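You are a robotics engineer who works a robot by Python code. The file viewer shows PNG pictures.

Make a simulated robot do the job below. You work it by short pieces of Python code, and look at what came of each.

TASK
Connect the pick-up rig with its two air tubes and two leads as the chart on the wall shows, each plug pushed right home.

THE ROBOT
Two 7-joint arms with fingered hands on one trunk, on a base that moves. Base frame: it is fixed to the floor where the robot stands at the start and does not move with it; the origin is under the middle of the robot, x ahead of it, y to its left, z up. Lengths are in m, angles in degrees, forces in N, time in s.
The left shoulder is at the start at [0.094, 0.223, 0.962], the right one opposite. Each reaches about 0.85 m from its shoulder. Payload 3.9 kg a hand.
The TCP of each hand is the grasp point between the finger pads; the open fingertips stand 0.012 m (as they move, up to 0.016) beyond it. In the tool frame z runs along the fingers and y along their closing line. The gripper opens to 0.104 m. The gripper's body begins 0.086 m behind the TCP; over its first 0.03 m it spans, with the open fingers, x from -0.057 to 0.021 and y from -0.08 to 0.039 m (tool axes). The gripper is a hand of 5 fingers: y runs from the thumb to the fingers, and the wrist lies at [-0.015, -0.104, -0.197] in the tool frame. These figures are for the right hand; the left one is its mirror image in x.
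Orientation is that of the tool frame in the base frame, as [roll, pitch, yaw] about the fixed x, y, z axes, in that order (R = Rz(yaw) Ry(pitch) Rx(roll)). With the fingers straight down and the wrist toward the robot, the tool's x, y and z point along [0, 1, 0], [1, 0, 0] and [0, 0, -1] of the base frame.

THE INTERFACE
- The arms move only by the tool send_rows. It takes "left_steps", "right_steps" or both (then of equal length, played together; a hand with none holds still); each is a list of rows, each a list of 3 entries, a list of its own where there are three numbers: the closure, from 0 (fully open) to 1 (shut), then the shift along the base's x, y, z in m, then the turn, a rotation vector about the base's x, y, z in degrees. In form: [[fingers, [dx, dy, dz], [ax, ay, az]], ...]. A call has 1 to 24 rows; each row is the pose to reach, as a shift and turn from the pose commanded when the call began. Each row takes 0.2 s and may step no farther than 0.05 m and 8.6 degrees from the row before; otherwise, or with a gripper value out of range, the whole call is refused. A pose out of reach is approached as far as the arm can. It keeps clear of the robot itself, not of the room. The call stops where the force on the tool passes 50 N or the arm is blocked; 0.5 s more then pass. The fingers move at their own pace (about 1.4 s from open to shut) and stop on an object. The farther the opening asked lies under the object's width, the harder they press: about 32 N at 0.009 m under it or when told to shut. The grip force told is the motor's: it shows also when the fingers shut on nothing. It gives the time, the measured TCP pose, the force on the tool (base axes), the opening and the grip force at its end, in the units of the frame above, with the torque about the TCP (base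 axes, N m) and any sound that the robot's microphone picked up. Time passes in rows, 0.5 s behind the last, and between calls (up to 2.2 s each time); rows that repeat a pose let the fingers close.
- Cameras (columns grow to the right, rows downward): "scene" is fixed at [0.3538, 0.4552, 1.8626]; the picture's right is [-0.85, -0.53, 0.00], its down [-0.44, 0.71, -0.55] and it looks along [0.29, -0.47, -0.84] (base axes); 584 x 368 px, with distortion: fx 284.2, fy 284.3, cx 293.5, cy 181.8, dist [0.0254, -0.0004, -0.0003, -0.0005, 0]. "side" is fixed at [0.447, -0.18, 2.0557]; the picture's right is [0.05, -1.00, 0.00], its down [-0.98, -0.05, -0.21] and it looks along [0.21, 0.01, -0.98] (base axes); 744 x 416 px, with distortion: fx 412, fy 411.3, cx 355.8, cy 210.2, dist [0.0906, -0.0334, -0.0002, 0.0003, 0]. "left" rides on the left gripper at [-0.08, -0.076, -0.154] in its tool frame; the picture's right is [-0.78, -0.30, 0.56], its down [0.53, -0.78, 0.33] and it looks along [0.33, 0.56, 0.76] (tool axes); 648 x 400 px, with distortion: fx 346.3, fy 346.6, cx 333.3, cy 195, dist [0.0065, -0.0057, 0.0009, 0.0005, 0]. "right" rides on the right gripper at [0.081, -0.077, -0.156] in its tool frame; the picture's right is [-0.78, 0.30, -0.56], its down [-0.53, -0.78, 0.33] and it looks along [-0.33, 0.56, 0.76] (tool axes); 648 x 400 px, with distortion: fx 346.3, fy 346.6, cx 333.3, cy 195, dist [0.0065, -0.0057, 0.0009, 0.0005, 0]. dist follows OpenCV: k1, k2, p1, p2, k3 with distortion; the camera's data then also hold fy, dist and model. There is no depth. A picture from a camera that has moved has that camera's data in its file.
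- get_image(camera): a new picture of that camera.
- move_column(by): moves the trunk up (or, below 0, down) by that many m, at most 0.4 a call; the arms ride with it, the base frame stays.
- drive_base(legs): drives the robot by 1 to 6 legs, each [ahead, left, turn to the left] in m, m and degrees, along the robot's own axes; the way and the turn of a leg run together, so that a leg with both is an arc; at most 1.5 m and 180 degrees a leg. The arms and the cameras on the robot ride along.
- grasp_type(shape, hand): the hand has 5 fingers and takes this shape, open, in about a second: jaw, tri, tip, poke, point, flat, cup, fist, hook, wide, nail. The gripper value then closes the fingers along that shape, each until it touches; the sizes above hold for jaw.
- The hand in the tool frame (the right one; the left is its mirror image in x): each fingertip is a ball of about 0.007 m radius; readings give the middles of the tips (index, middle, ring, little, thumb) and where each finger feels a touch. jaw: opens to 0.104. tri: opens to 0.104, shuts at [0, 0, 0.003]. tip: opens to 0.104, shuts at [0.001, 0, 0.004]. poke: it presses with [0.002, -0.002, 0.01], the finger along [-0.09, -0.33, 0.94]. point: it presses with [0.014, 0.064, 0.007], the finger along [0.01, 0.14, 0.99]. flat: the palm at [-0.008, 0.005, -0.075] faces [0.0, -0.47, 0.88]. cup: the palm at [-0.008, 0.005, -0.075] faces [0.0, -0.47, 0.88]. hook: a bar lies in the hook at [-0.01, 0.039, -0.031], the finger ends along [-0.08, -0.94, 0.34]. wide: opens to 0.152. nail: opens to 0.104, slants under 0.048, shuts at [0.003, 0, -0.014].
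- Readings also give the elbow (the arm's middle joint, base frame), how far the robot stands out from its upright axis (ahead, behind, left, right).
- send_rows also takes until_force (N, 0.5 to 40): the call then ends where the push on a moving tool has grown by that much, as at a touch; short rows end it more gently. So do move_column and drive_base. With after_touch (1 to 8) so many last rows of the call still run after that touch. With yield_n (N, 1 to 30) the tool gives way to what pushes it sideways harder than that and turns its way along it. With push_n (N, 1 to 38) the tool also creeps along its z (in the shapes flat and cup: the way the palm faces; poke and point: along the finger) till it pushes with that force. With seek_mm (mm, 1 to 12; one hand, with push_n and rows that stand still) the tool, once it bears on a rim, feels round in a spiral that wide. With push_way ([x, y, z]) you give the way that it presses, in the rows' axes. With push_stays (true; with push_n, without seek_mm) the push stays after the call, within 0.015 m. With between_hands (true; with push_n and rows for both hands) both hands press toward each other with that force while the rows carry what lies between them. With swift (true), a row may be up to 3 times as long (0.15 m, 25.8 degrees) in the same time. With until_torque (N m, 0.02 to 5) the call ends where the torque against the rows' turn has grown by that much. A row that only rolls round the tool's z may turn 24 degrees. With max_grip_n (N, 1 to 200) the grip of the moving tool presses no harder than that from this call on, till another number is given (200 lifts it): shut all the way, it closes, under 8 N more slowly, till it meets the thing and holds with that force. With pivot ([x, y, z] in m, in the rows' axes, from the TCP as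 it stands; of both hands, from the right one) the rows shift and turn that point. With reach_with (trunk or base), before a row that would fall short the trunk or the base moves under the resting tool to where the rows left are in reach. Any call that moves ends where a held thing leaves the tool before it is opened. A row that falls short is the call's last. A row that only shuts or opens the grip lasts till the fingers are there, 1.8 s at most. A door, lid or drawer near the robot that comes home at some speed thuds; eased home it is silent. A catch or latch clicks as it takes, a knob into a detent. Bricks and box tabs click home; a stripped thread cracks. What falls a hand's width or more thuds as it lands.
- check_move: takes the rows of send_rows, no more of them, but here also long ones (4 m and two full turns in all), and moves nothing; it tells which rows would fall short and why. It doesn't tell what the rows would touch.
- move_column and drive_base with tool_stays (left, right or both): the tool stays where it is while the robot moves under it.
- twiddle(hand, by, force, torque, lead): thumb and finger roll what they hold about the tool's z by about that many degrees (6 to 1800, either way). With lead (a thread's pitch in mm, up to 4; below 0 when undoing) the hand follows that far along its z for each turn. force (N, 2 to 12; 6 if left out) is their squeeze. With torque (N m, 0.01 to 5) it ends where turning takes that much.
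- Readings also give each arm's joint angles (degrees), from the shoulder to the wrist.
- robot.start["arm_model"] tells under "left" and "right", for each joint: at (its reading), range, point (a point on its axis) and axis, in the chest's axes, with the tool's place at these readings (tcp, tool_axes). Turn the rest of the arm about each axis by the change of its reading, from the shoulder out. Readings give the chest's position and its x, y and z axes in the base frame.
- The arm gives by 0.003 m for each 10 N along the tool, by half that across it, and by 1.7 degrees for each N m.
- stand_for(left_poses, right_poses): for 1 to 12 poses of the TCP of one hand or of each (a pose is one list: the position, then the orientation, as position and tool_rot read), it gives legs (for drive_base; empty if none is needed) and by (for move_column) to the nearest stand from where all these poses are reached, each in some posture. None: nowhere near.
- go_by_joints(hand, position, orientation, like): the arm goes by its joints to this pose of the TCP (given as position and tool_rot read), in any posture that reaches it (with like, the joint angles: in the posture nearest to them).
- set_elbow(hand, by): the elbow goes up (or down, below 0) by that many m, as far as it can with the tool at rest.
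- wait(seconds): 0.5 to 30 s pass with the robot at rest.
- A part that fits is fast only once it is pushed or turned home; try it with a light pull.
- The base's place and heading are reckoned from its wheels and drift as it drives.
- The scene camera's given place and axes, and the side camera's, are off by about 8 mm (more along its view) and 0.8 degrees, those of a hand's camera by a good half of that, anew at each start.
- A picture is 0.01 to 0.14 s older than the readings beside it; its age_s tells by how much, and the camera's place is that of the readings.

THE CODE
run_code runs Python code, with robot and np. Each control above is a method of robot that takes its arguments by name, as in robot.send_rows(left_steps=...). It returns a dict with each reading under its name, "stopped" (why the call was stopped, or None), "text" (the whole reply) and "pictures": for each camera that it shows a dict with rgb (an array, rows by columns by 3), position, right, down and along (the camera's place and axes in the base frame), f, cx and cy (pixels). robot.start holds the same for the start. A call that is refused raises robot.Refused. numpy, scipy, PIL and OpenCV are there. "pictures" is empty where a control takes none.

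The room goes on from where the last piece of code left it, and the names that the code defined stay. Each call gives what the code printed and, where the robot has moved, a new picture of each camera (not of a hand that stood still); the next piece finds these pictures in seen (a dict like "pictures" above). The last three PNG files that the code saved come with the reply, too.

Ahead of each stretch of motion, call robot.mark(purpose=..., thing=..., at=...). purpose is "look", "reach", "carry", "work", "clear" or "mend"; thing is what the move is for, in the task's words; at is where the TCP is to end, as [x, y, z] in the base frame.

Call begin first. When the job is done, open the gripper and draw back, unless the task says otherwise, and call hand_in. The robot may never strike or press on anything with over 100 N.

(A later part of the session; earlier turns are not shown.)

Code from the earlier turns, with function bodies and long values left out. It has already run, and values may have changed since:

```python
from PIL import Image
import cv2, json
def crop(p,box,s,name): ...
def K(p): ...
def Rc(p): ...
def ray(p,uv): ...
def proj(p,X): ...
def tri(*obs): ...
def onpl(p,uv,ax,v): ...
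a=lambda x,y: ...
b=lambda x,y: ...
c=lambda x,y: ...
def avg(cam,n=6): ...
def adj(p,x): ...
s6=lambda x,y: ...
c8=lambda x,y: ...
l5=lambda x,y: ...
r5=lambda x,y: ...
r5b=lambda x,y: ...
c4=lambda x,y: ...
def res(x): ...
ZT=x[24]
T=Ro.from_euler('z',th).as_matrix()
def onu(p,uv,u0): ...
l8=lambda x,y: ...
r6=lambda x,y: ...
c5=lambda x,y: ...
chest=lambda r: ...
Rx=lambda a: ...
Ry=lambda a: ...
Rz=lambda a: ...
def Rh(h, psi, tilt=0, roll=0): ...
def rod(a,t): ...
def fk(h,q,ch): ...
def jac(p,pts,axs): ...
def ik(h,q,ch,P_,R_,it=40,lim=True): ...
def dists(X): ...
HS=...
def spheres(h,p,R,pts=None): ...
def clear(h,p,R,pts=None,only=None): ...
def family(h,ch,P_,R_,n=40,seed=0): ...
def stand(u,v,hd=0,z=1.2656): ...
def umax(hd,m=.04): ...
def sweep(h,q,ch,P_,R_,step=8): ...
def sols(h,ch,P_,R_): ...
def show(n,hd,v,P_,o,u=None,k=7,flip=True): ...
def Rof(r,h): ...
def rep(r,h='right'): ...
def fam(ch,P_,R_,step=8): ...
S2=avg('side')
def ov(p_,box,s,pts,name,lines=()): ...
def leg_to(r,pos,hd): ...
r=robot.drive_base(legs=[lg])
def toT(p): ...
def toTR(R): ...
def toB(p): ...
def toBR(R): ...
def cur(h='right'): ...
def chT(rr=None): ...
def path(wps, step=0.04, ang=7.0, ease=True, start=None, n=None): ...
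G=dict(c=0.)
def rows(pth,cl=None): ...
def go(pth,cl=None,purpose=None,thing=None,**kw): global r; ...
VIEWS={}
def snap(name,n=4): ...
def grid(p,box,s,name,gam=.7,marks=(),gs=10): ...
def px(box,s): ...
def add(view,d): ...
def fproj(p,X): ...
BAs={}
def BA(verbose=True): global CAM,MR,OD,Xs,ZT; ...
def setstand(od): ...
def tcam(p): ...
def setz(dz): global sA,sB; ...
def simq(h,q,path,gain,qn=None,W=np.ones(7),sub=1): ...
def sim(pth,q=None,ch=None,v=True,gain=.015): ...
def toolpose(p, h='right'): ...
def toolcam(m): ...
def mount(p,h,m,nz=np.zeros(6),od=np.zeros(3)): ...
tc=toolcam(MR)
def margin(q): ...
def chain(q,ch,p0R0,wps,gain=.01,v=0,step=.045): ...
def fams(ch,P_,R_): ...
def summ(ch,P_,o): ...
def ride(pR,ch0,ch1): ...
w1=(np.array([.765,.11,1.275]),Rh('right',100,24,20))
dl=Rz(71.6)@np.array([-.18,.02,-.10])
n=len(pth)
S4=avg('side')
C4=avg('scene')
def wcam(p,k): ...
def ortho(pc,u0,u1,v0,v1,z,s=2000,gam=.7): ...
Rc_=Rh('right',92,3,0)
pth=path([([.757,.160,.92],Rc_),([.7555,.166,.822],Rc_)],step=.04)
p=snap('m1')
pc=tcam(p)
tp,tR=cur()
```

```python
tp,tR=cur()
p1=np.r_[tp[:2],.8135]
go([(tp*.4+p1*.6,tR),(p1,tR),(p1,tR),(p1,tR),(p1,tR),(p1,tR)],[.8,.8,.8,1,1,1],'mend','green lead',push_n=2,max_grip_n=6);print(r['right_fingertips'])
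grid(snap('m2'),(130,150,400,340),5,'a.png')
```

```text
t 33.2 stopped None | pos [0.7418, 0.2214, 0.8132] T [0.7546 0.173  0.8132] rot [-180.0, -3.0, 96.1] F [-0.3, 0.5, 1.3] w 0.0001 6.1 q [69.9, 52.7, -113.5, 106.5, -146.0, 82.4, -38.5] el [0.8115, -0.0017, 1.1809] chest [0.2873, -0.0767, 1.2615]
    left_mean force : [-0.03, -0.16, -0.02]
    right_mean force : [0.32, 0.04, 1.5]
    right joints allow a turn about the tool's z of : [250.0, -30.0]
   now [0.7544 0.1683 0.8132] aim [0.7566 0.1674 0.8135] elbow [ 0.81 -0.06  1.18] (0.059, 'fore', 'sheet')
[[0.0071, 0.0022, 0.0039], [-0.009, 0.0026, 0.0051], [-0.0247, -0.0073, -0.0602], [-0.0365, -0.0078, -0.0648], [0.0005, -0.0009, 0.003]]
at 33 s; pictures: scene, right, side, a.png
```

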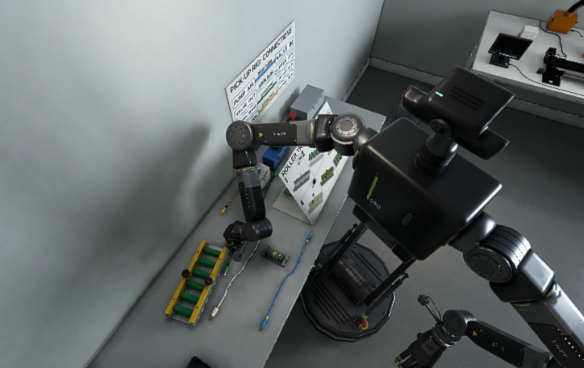

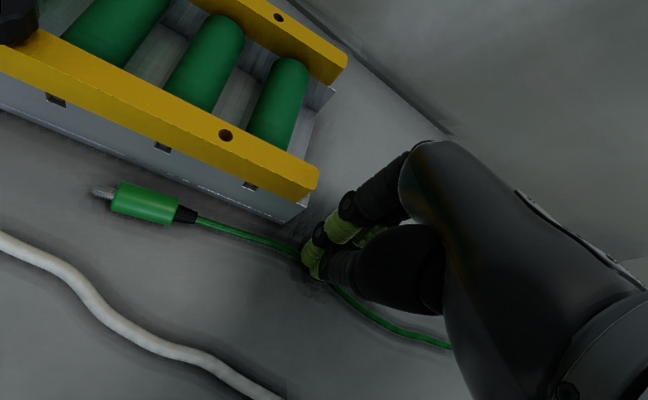

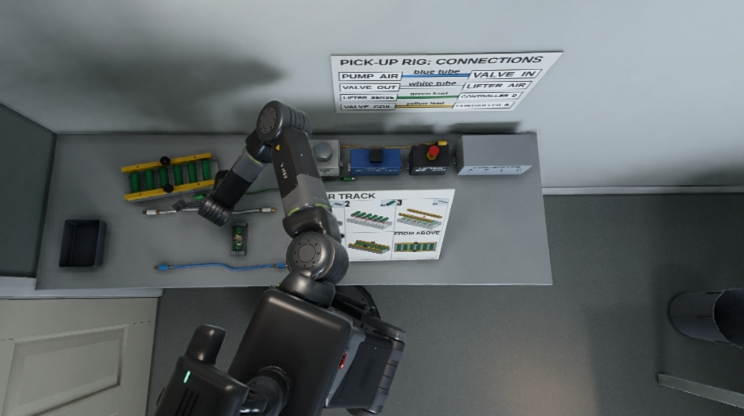

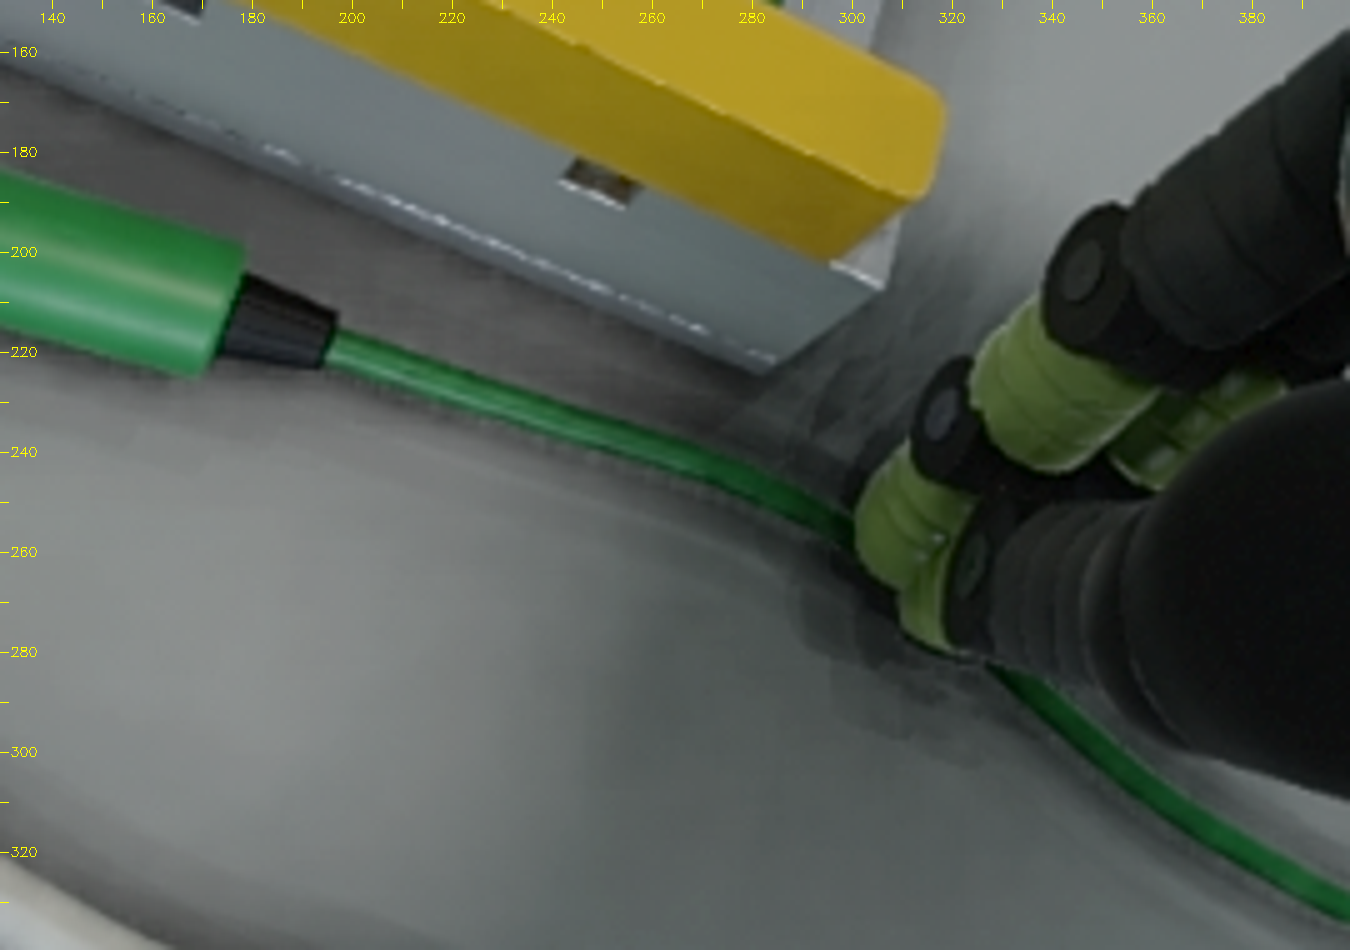

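```python
tp,tR=cur()
pth=path([([.772,.078,tp[2]],Rh('right',86,3,0))],step=.016);print(sim(pth,v=0))
go(pth,None,'mend','green lead',push_n=2);print(r['right_fingertips'])
p=snap('m3');pc=tcam(p);S4=avg('side')
Image.fromarray(np.vstack([ortho(pc,.66,.90,-.1,.3,ZT+.007,s=3000),ortho(wcam(avg('scene'),'C'),.66,.90,-.35,.05,ZT+.006,s=3000)])).save('a.png')
```

```text
(array([  64.4672,   64.6772, -113.2209,  116.4969, -151.6636,   84.2798,  -32.46  ]), (0.011, 'fore', 'sheet'))
t 35.0 stopped None | pos [0.7667, 0.1314, 0.8126] T [0.7736 0.0816 0.8126] rot [179.9, -3.3, 89.5] F [0.1, 1.3, 2.7] w 0.0001 5.5 q [66.4, 64.8, -115.6, 116.6, -151.6, 83.6, -31.5] el [0.8283, -0.0688, 1.1903] chest [0.2872, -0.0772, 1.2615]
    right joints allow a turn about the tool's z of : [250.0, -20.0]
   now [0.7735 0.0769 0.8126] aim [0.772  0.078  0.8132] elbow [ 0.82 -0.13  1.19] (0.012, 'fore', 'sheet')
[[0.0071, 0.0022, 0.0039], [-0.009, 0.0023, 0.0032], [-0.025, -0.0047, -0.0649], [-0.0367, -0.0056, -0.0699], [-0.0002, 0.0009, 0.0023]]
at 35 s; pictures: scene, right, side, a.png
```

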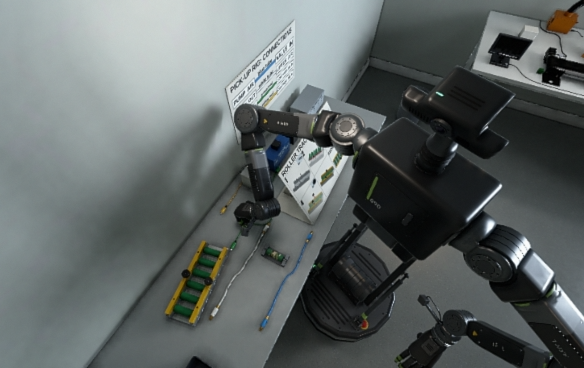

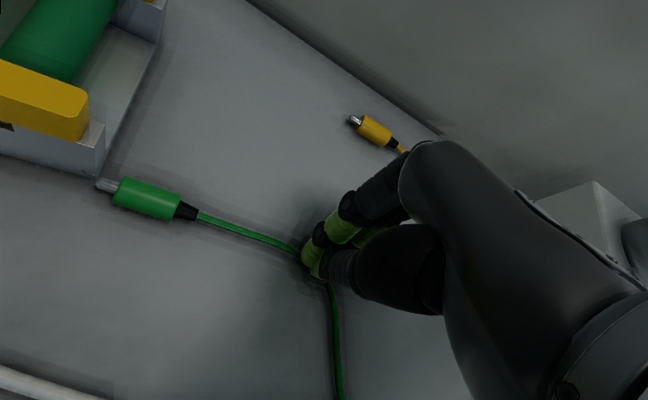

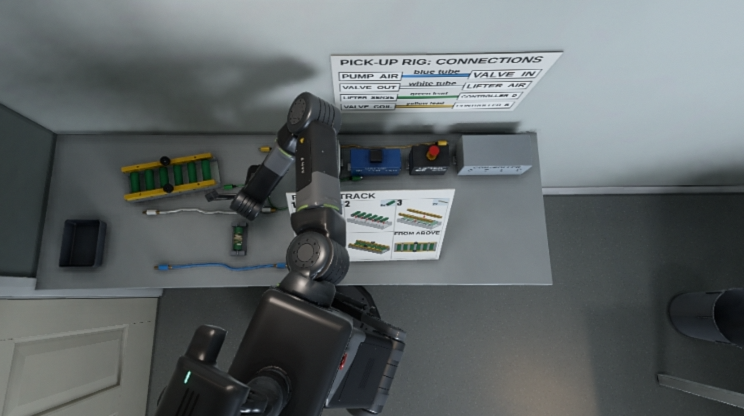

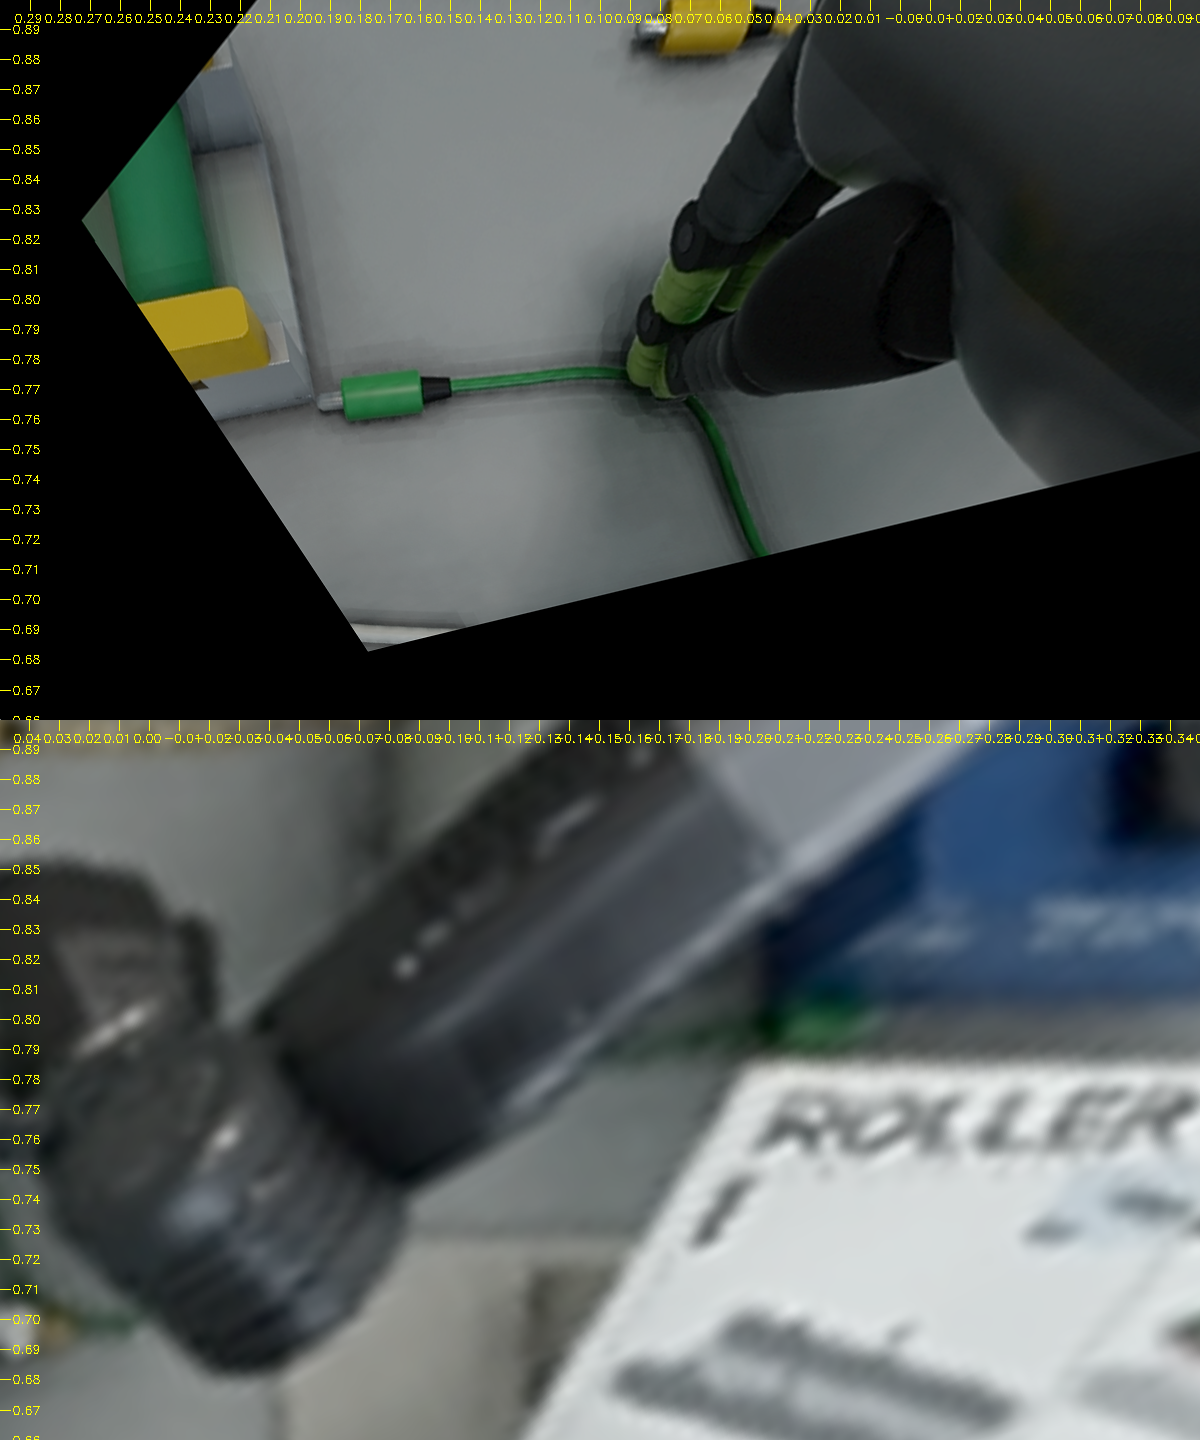

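```python
tp,tR=cur();Rg=Rh('right',93,3,0)
pth=[(tp,tR),(tp+[0,0,.002],tR)]+path([([.772,.09,.84],tR),([.768,.160,.862],Rg)],step=.035,start=(tp+[0,0,.002],tR))
go(pth,[.85,.8]+[.7]*(len(pth)-2),'mend','green lead')
r=robot.grasp_type(shape='nail',hand='right');G['c']=0;print(r['right_fingertips'],r['right_grip_width'])
tp,tR=cur()
pth=path([([.768,.164,.835],Rg)],n=5)
go(pth,[.2,.4,.6,.76,.76],'reach','green lead');print(r['right_fingertips'],r['right_grip_width'])
p=snap('n1');pc=tcam(p)
grid(p,(220,150,420,340),6,'a.png',marks=[fproj(tc,t)[0] for t in np.array(r['right_fingertips'])[[0,1,4]]])
```

```text
t 37.3 stopped None | pos [0.7555, 0.216, 0.8604] T [0.7679 0.1667 0.8604] rot [-179.8, -2.6, 96.3] F [-0.8, -0.6, -0.7] w 0.0322 0.1 q [73.9, 58.1, -111.0, 112.2, -143.4, 85.3, -43.5] el [0.824, -0.0231, 1.2057] chest [0.2866, -0.0774, 1.2646]
    right joints allow a turn about the tool's z of : [250.0, -90.0]
   now [0.7677 0.162  0.8604] aim [0.768 0.16  0.862] elbow [ 0.82 -0.08  1.21] (0.067, 'elbow', 'wall')
[[0.0007, 0.0586, 0.0024], [-0.009, -0.0016, -0.0448], [-0.0252, -0.0066, -0.0549], [-0.0358, -0.0075, -0.0617], [-0.0011, -0.0572, 0.0017]] 0.0992
t 40.5 stopped None | pos [0.7571, 0.2171, 0.8348] T [0.7695 0.1677 0.8348] rot [179.9, -3.1, 96.9] F [-0.4, 1.0, 0.1] w 0.0238 0.0 q [70.9, 56.4, -111.8, 109.1, -146.5, 82.4, -41.7] el [0.8181, -0.0177, 1.1941] chest [0.2867, -0.0775, 1.2646]
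    right joints allow a turn about the tool's z of : [250.0, -30.0]
   now [0.7694 0.163  0.8348] aim [0.768 0.164 0.835] elbow [ 0.81 -0.08  1.19] (0.059, 'fore', 'sheet')
[[0.0023, 0.0158, -0.0148], [-0.0088, -0.0038, -0.0494], [-0.0244, -0.0076, -0.0569], [-0.0358, -0.0083, -0.064], [0.002, -0.0187, -0.0163]] 0.0238
at 40 s; pictures: scene, right, side, a.png
```

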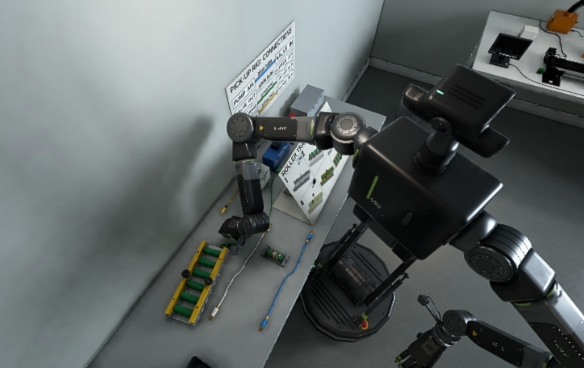

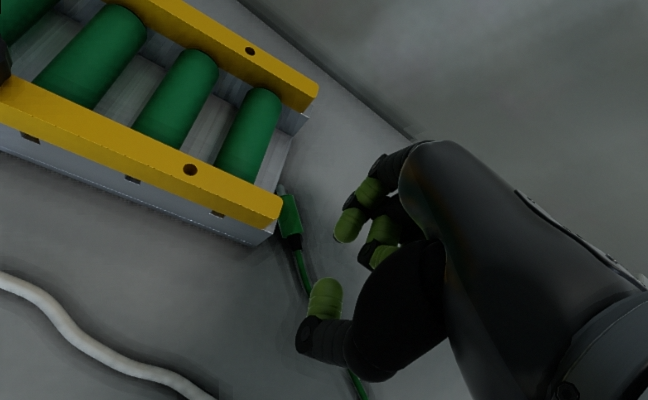

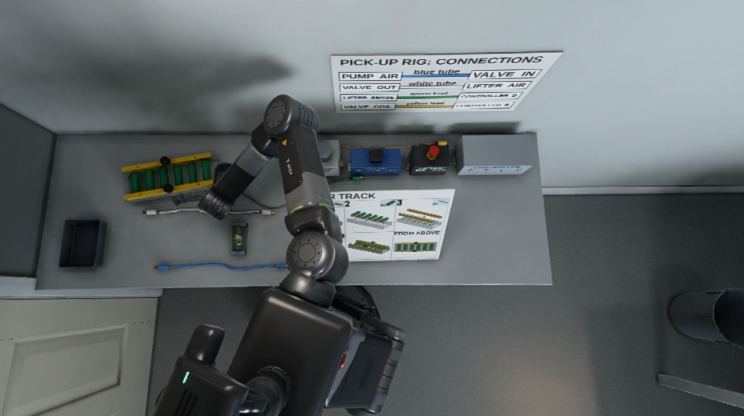

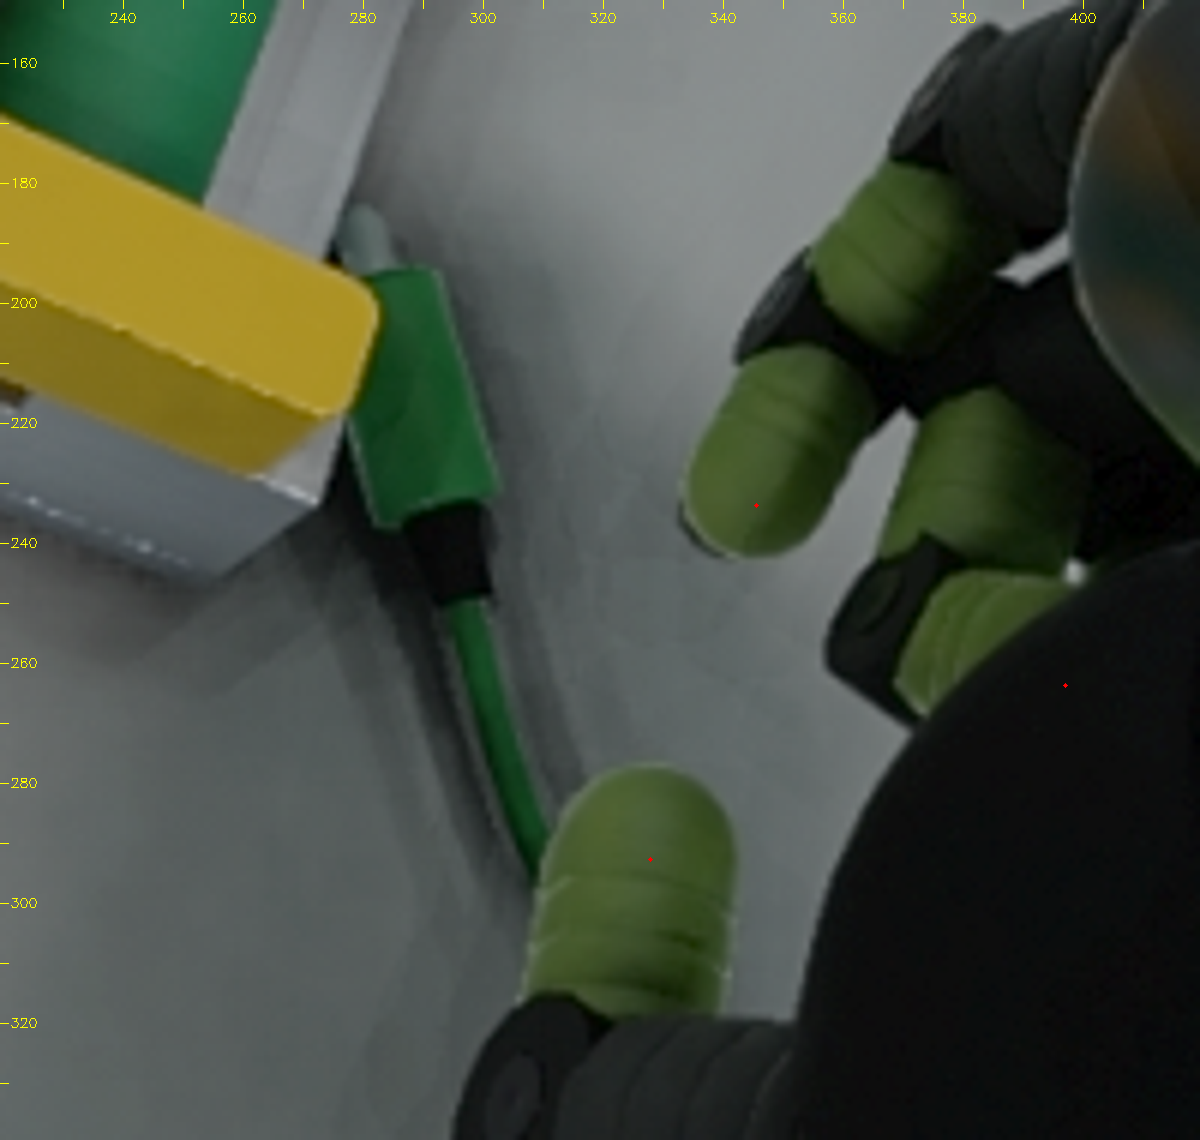

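```python
def maps(u0,u1,v0,v1,s=2000,z=None,name='a.png',which='RSC'):
    z=ZT+.005 if z is None else z;ims=[]
    for k in which: ims.append(ortho({'R':lambda:tcam(snap('tmp')),'S':lambda:wcam(avg('side'),'S'),'C':lambda:wcam(avg('scene'),'C')}[k](),u0,u1,v0,v1,z,s))
    Image.fromarray(np.vstack(ims)).save(name)
maps(.64,.87,-.32,.30)
f_=px((220,150),6);pc=tcam(VIEWS['n1'])
print([onpl(pc,f_(*uv),2,ZT+.007) for uv in[(355,208),(388,272),(440,515),(462,598),(414,393)]])
```

```text
[array([0.8131, 0.2049, 0.8066]), array([0.8087, 0.1982, 0.8066]), array([0.7874, 0.1804, 0.8066]), array([0.7808, 0.1742, 0.8066]), array([0.7979, 0.1892, 0.8066])]
at 40 s; pictures: a.png
```

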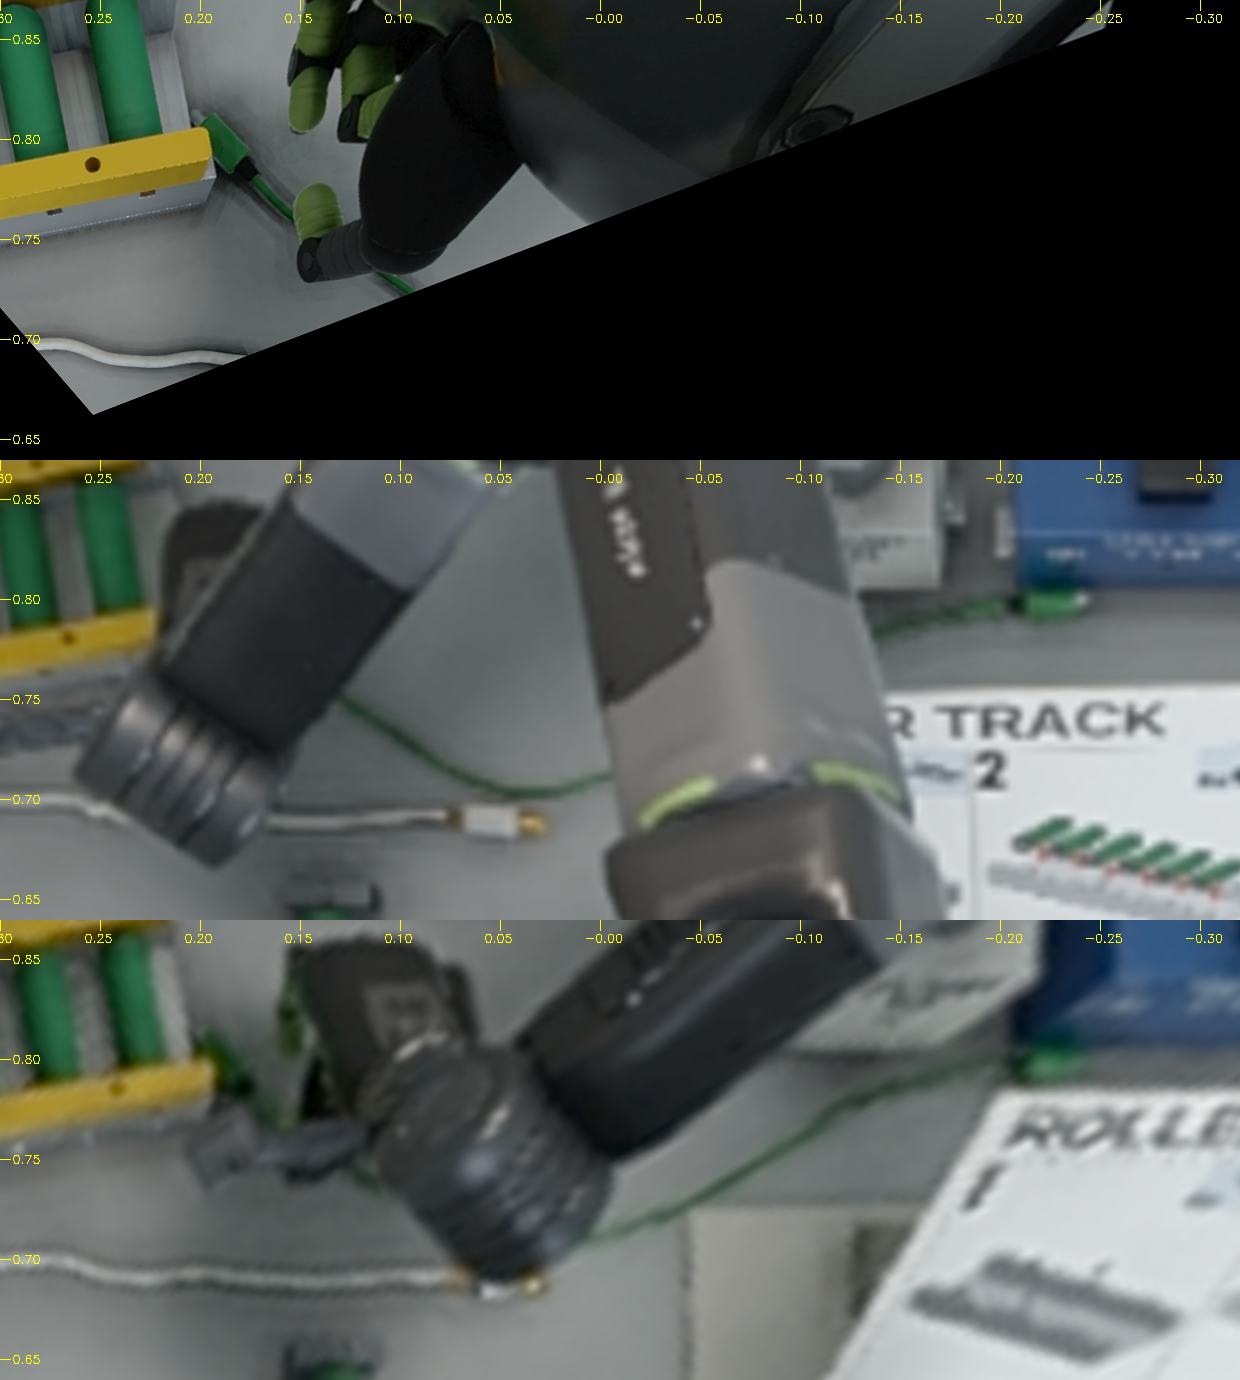

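```python
HS[:7]=[[.008,.032,-.03,.010],[-.011,.02,-.026,.010],[-.028,.02,-.028,.010],[-.044,.018,-.034,.010],[.009,.033,-.06,.011],[-.046,.025,-.06,.012],[.002,-.042,-.03,.011]]
Rs=Rh('right',68,0,0)
pth=path([([.773,.160,.802],Rs)],step=.012,ang=7,ease=False);print(sim(pth,v=0))
pth+=[(np.array([.773,.160,z]),Rs) for z in np.arange(.800,.786,-.0015)]
go(pth,None,'mend','green lead',until_force=2.5);print(r['right_fingertips'])
p=snap('n2');grid(p,(220,130,440,360),5,'a.png')
```

```text
(array([  65.4808,   47.4087, -105.6625,   93.9028, -131.8868,   90.4162,  -29.4115]), (0.011, 'hand', 'track'))
t 44.1 stopped stopped in row 13 (right hand): the force on the tool changed by as much as was asked; the commanded pose now lies on the row's line, as far along as the tool got | pos [0.7604, 0.2144, 0.7933] T [0.7727 0.1648 0.7933] rot [-179.9, -0.2, 71.4] F [-0.6, 0.5, 2.4] w 0.026 0.0 q [64.7, 47.0, -106.1, 93.2, -132.5, 89.4, -28.5] el [0.7937, 0.0179, 1.161] chest [0.2864, -0.0772, 1.2646]
    right_touch : [[0.0056, 0.0148, -0.0067], None, None, None, None]
    right joints allow a turn about the tool's z of : [230.0, -60.0]
    stopped in row 13 (right hand) : the force on the tool changed by as much as was asked; the commanded pose now lies on the row's line, as far along as the tool got
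   now [0.7725 0.1601 0.7933] aim [0.773  0.16   0.7865] elbow [ 0.79 -0.04  1.16] (0.062, 'elbow', 'sheet')
[[0.0023, 0.0195, -0.0136], [-0.0091, -0.0044, -0.0467], [-0.0252, -0.0068, -0.0561], [-0.0359, -0.0076, -0.0617], [0.002, -0.0219, -0.0151]]
at 44 s; pictures: scene, right, side, a.png
```

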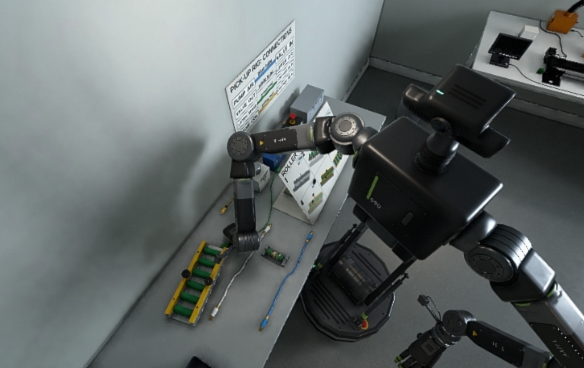

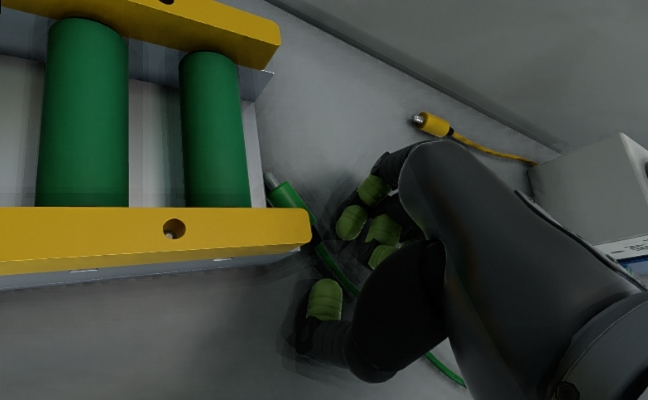

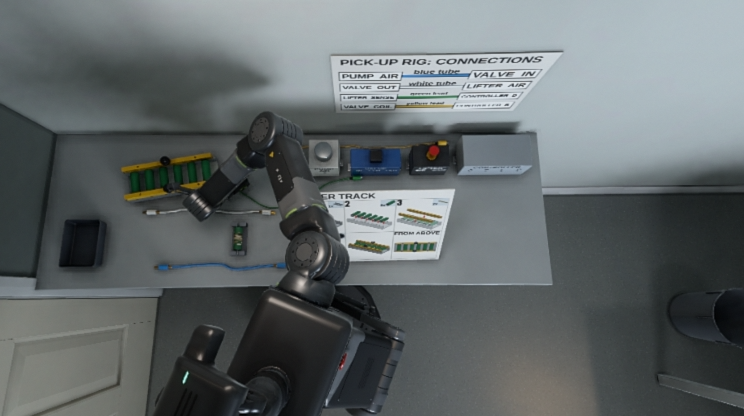

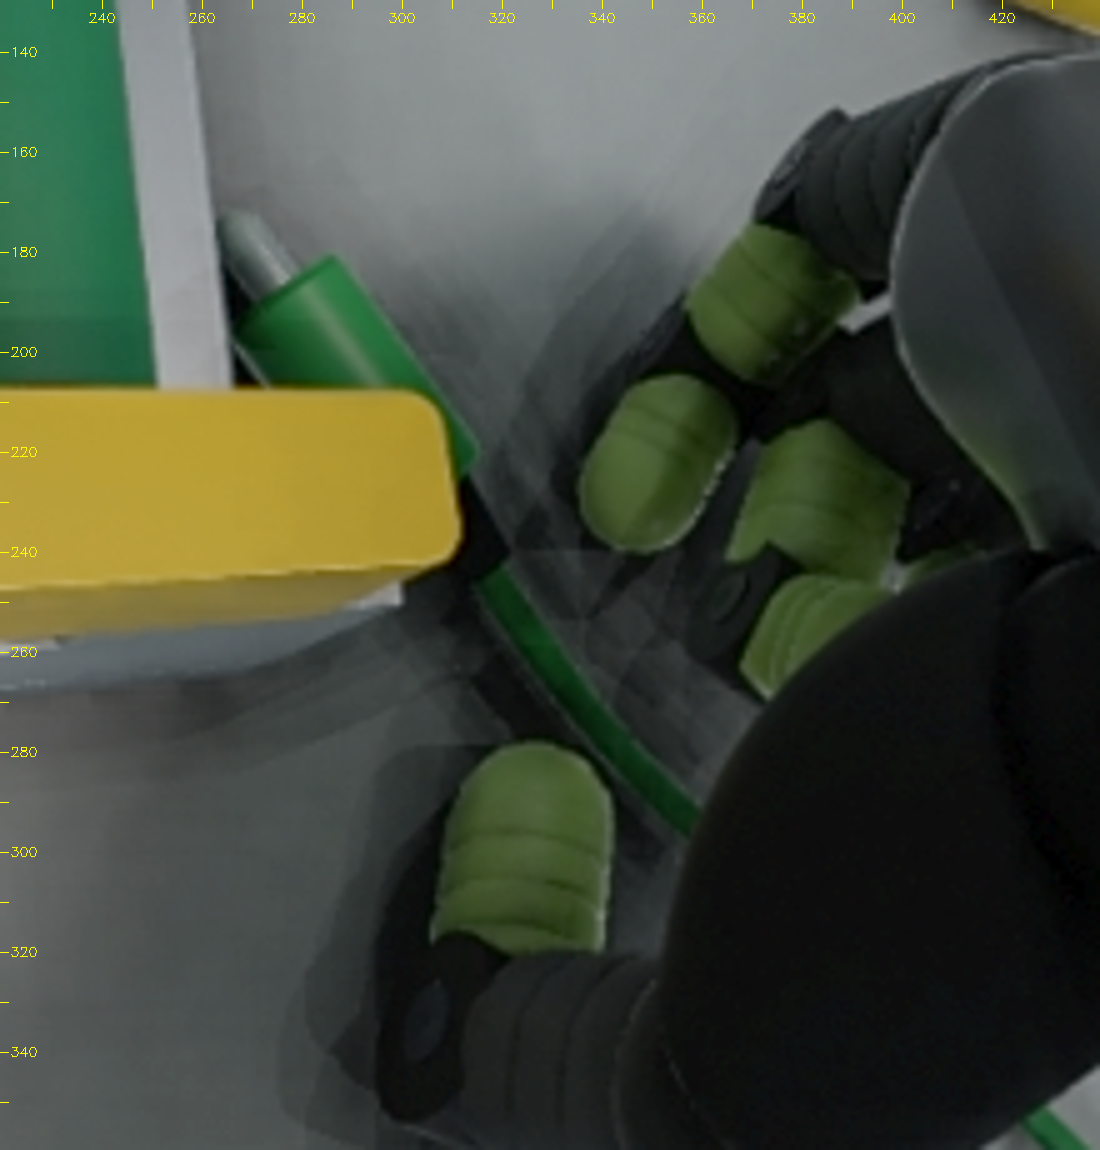

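```python
pth=path([([.812,.108,.7938],Rh('right',36,0,-2))],step=.012,ang=6);print(sim(pth,v=0))
go(pth,None,'mend','green lead');print(r['right_fingertips'])
p=snap('n3');grid(p,(150,80,440,360),4,'a.png');maps(.66,.92,-.10,.26,s=2900,z=ZT+.007,name='b.png',which='RC')
```

```text
(array([  61.3221,   49.8861,  -99.3432,   83.8054, -118.286 ,   95.3114,  -14.79  ]), (0.008, 'hand', 'track'))
t 45.9 stopped None | pos [0.8052, 0.1654, 0.7942] T [0.8142 0.113  0.7942] rot [178.2, 0.2, 39.8] F [-0.1, 0.8, 0.9] w 0.0254 0.1 q [61.4, 50.3, -99.5, 84.3, -118.4, 95.0, -14.8] el [0.8025, -0.0004, 1.1568] chest [0.2866, -0.0775, 1.2646]
    right_touch : [[0.0058, 0.0161, -0.0067], None, None, None, None]
    right joints allow a turn about the tool's z of : [200.0, -80.0]
   now [0.8141 0.1084 0.7942] aim [0.812  0.108  0.7938] elbow [ 0.8  -0.06  1.15] (0.064, 'upper', 'sheet')
[[0.0022, 0.0199, -0.0136], [-0.0091, -0.0044, -0.0467], [-0.0252, -0.0068, -0.0561], [-0.0359, -0.0076, -0.0617], [0.002, -0.0219, -0.0151]]
at 46 s; pictures: scene, right, side, a.png, b.png
```

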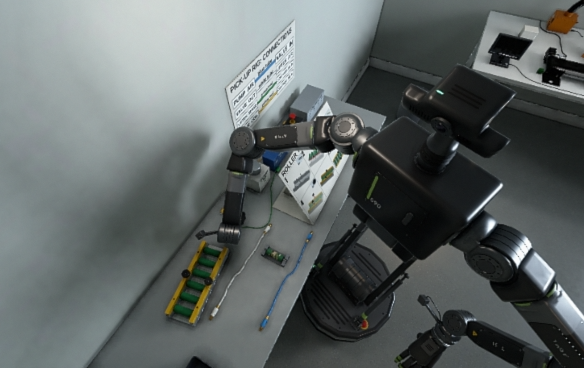

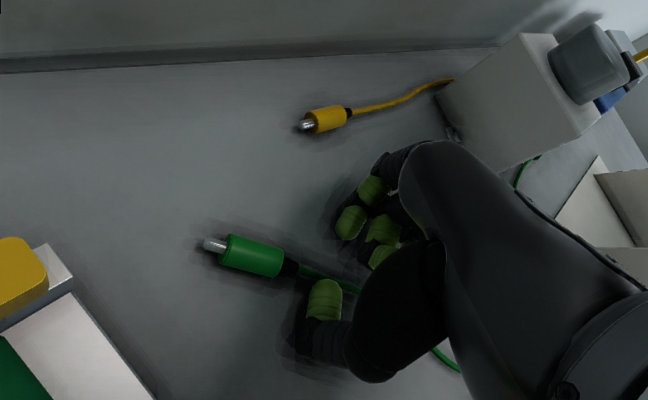

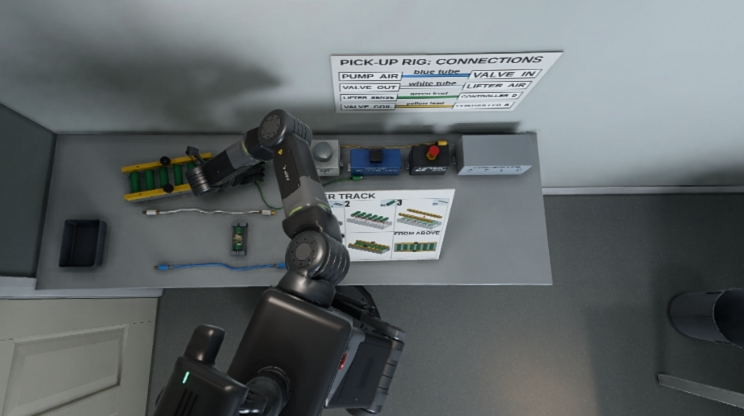

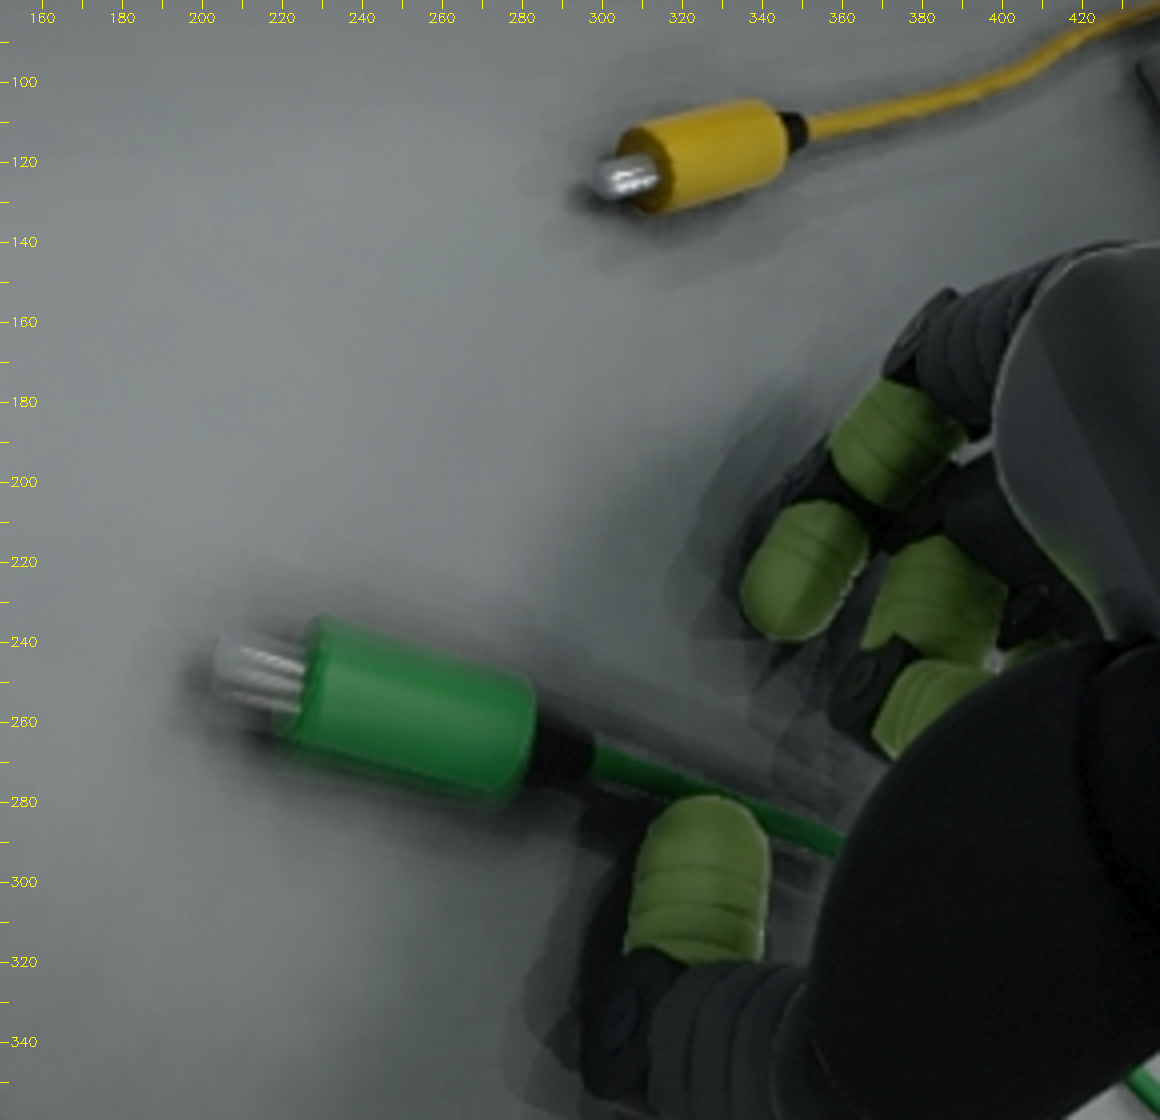

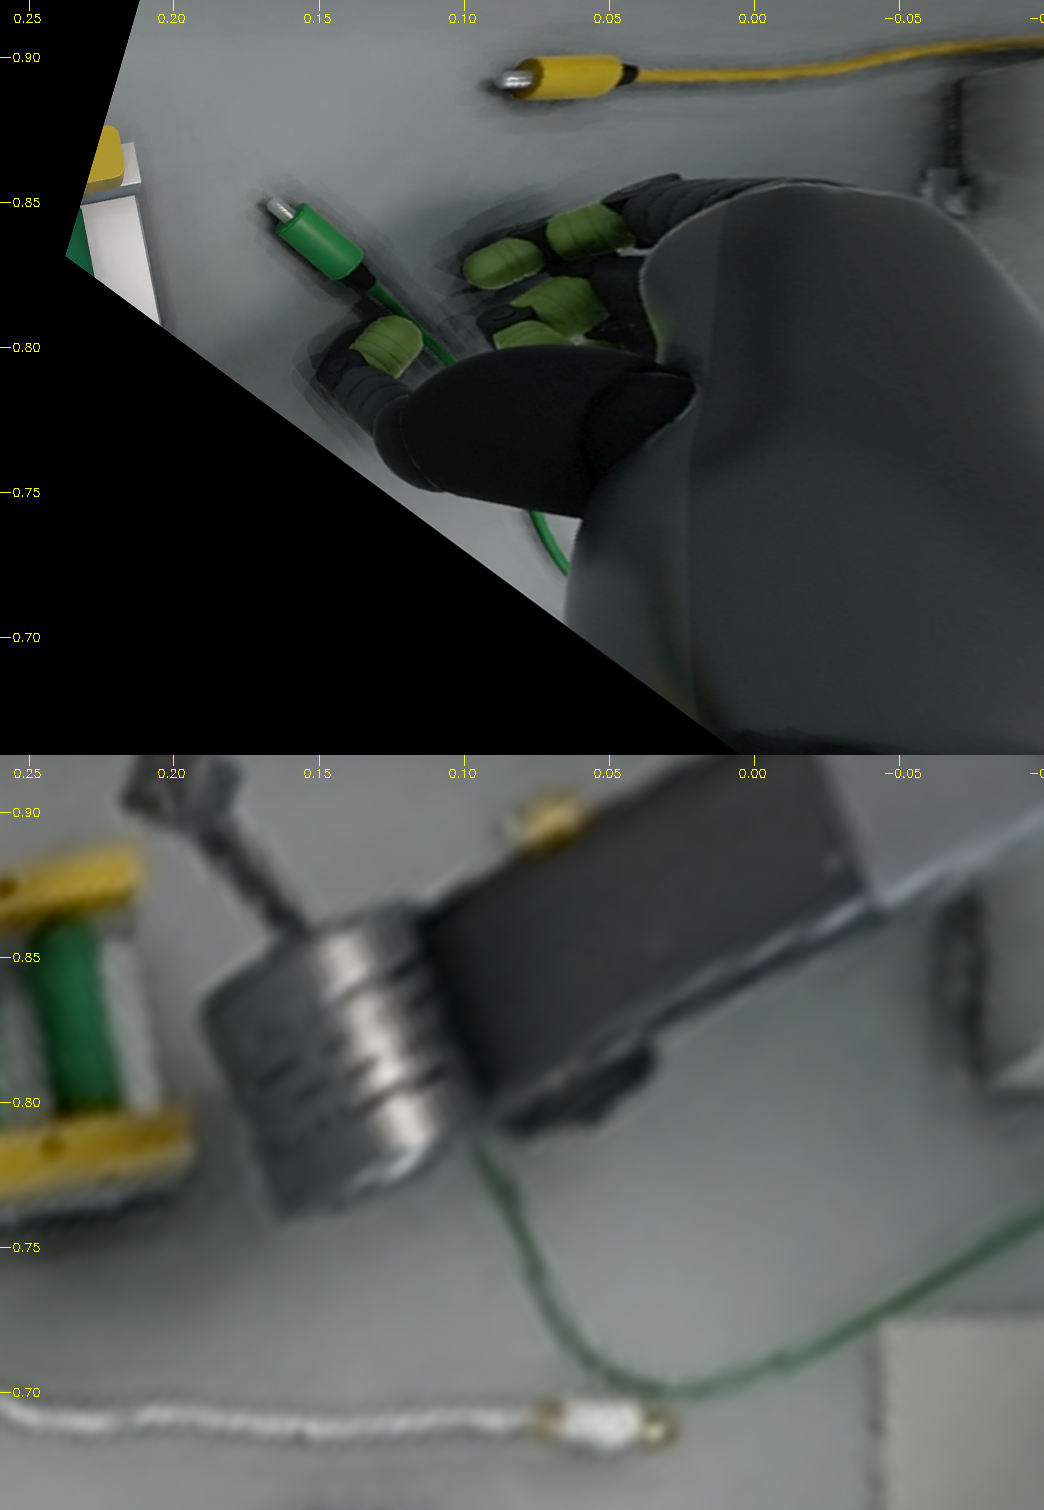

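```python
COL={'green':lambda h,s,v:(h>58)&(h<82)&(s>130)&(v>35),'yellow':lambda h,s,v:(h>17)&(h<28)&(s>150)&(v>60),'blue':lambda h,s,v:(h>98)&(h<110)&(s>140)&(v>70)}
pa=snap('n4',1);pb=snap('n5',1)
print(np.abs(pa['rgb'].astype(int)-pb['rgb']).max(2)[200:300,180:320].max())
def toolortho(p,x0=-.03,x1=.06,y0=-.035,y1=.035,z=-.0135,s=12000,name='a.png',gam=.6,marks=()):
    tc=toolcam(MR);xs=np.arange(x1,x0,-1/s);ys=np.arange(y1,y0,-1/s);Y_,X_=np.meshgrid(ys,xs,indexing='ij')
    uv=fproj(tc,np.c_[X_.ravel(),Y_.ravel(),np.full(X_.size,z)]).reshape(*X_.shape,2).astype(np.float32)
    im=cv2.remap((255*(p['rgb']/255.)**gam).astype(np.uint8),uv[...,0],uv[...,1],cv2.INTER_CUBIC)
    for xx in np.arange(np.ceil(x0*200),x1*200):X=int((x1-xx/200)*s);cv2.line(im,(X,0),(X,10),(255,255,0),1);cv2.putText(im,'%d'%(xx*5),(X-8,24),0,.45,(255,255,0),1)
    for yy in np.arange(np.ceil(y0*200),y1*200):Y=int((y1-yy/200)*s);cv2.line(im,(0,Y),(10,Y),(255,255,0),1);cv2.putText(im,'%d'%(yy*5),(12,Y+4),0,.45,(255,255,0),1)
    for m in marks:cv2.circle(im,(int((x1-m[0])*s),int((y1-m[1])*s)),3,(255,0,0),-1)
    if name:Image.fromarray(im).save(name)
    return im
_=toolortho(pb,x1=.07,marks=np.array(r['right_fingertips'])[[0,4]])
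```

```text
10
at 46 s; pictures: a.png
```

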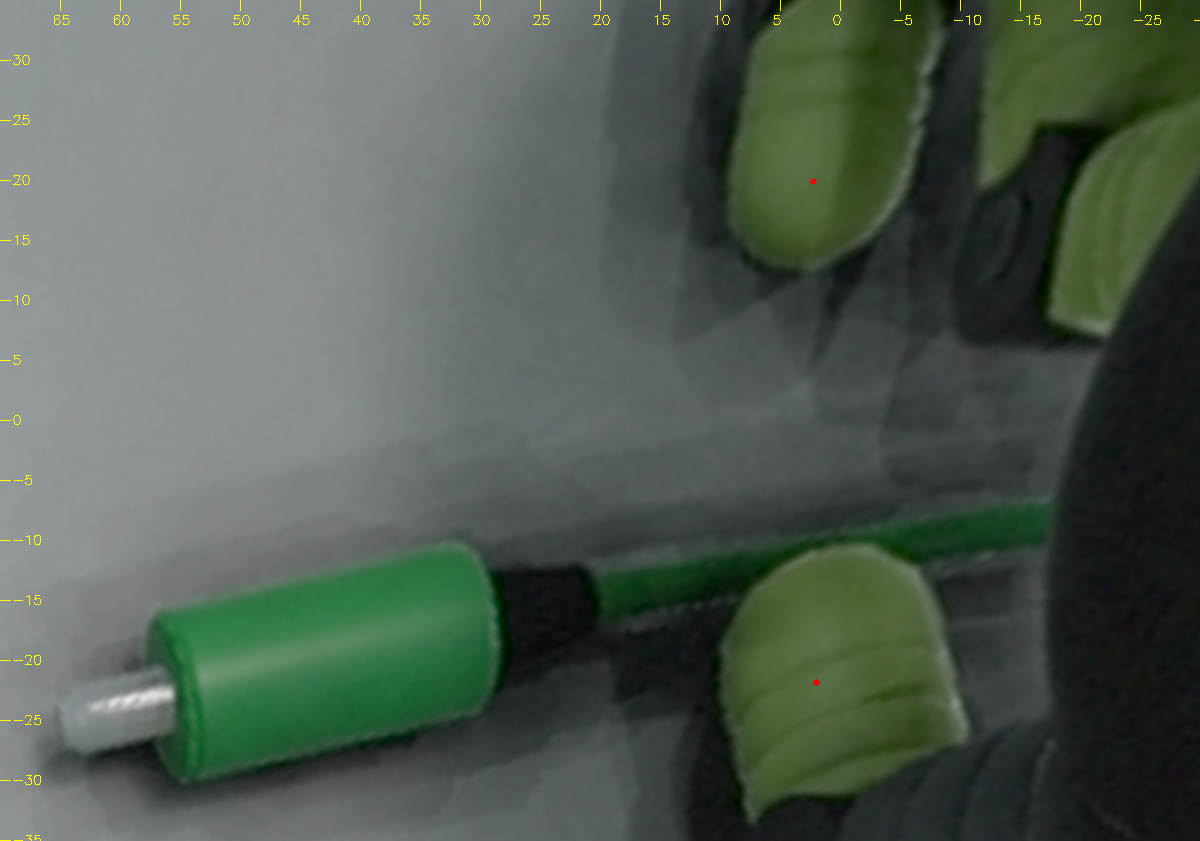

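```python
def meas():
    p_,R_=toolpose(VIEWS[list(VIEWS)[-1]] if 0 else LAST['p']);return toT(p_),toTR(R_)
LAST={}
def snap(name='tmp',n=3):
    p=avg('right',n);p['r']={k:v for k,v in r.items() if k!='pictures'};VIEWS[name]=p;LAST['p']=p;return p
snap()
tp,tR=meas();pl=tp+tR@np.array([.043,-.020,-.0135]);print(pl)
Rg=Rh('right',47,0,-2)
tg=pl-Rg@np.array([.005,-.0005,-.0135]);tg[2]=.795
mid_=tp+tR@np.array([.012,-.012,0]);mid_[2]=.796
pth=path([(mid_,Rh('right',41,0,-2)),(tg,Rg)],step=.014);print(sim(pth,v=0))
go(pth,None,'reach','green lead');p=snap('n6');_=toolortho(p,z=-.012,marks=np.array(r['right_fingertips'])[[0,4]])
```

```text
[0.8366 0.1496 0.8063]
(array([  63.6806,   46.7802, -101.1864,   78.4595, -122.8525,   91.8114,  -26.1043]), (0.001, 'hand', 'track'))
t 47.5 stopped None | pos [0.821, 0.2019, 0.7939] T [0.8323 0.1484 0.7939] rot [177.8, 0.0, 50.5] F [-0.4, 0.2, 0.6] w 0.0254 0.0 q [63.6, 47.2, -101.3, 79.4, -123.0, 92.0, -25.3] el [0.7898, 0.0201, 1.156] chest [0.2869, -0.0772, 1.2646]
    right joints allow a turn about the tool's z of : [210.0, -140.0]
   now [0.8322 0.1438 0.7939] aim [0.8339 0.1453 0.795 ] elbow [ 0.79 -0.04  1.16] (0.063, 'upper', 'sheet')
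at 48 s; pictures: scene, right, side, a.png
```

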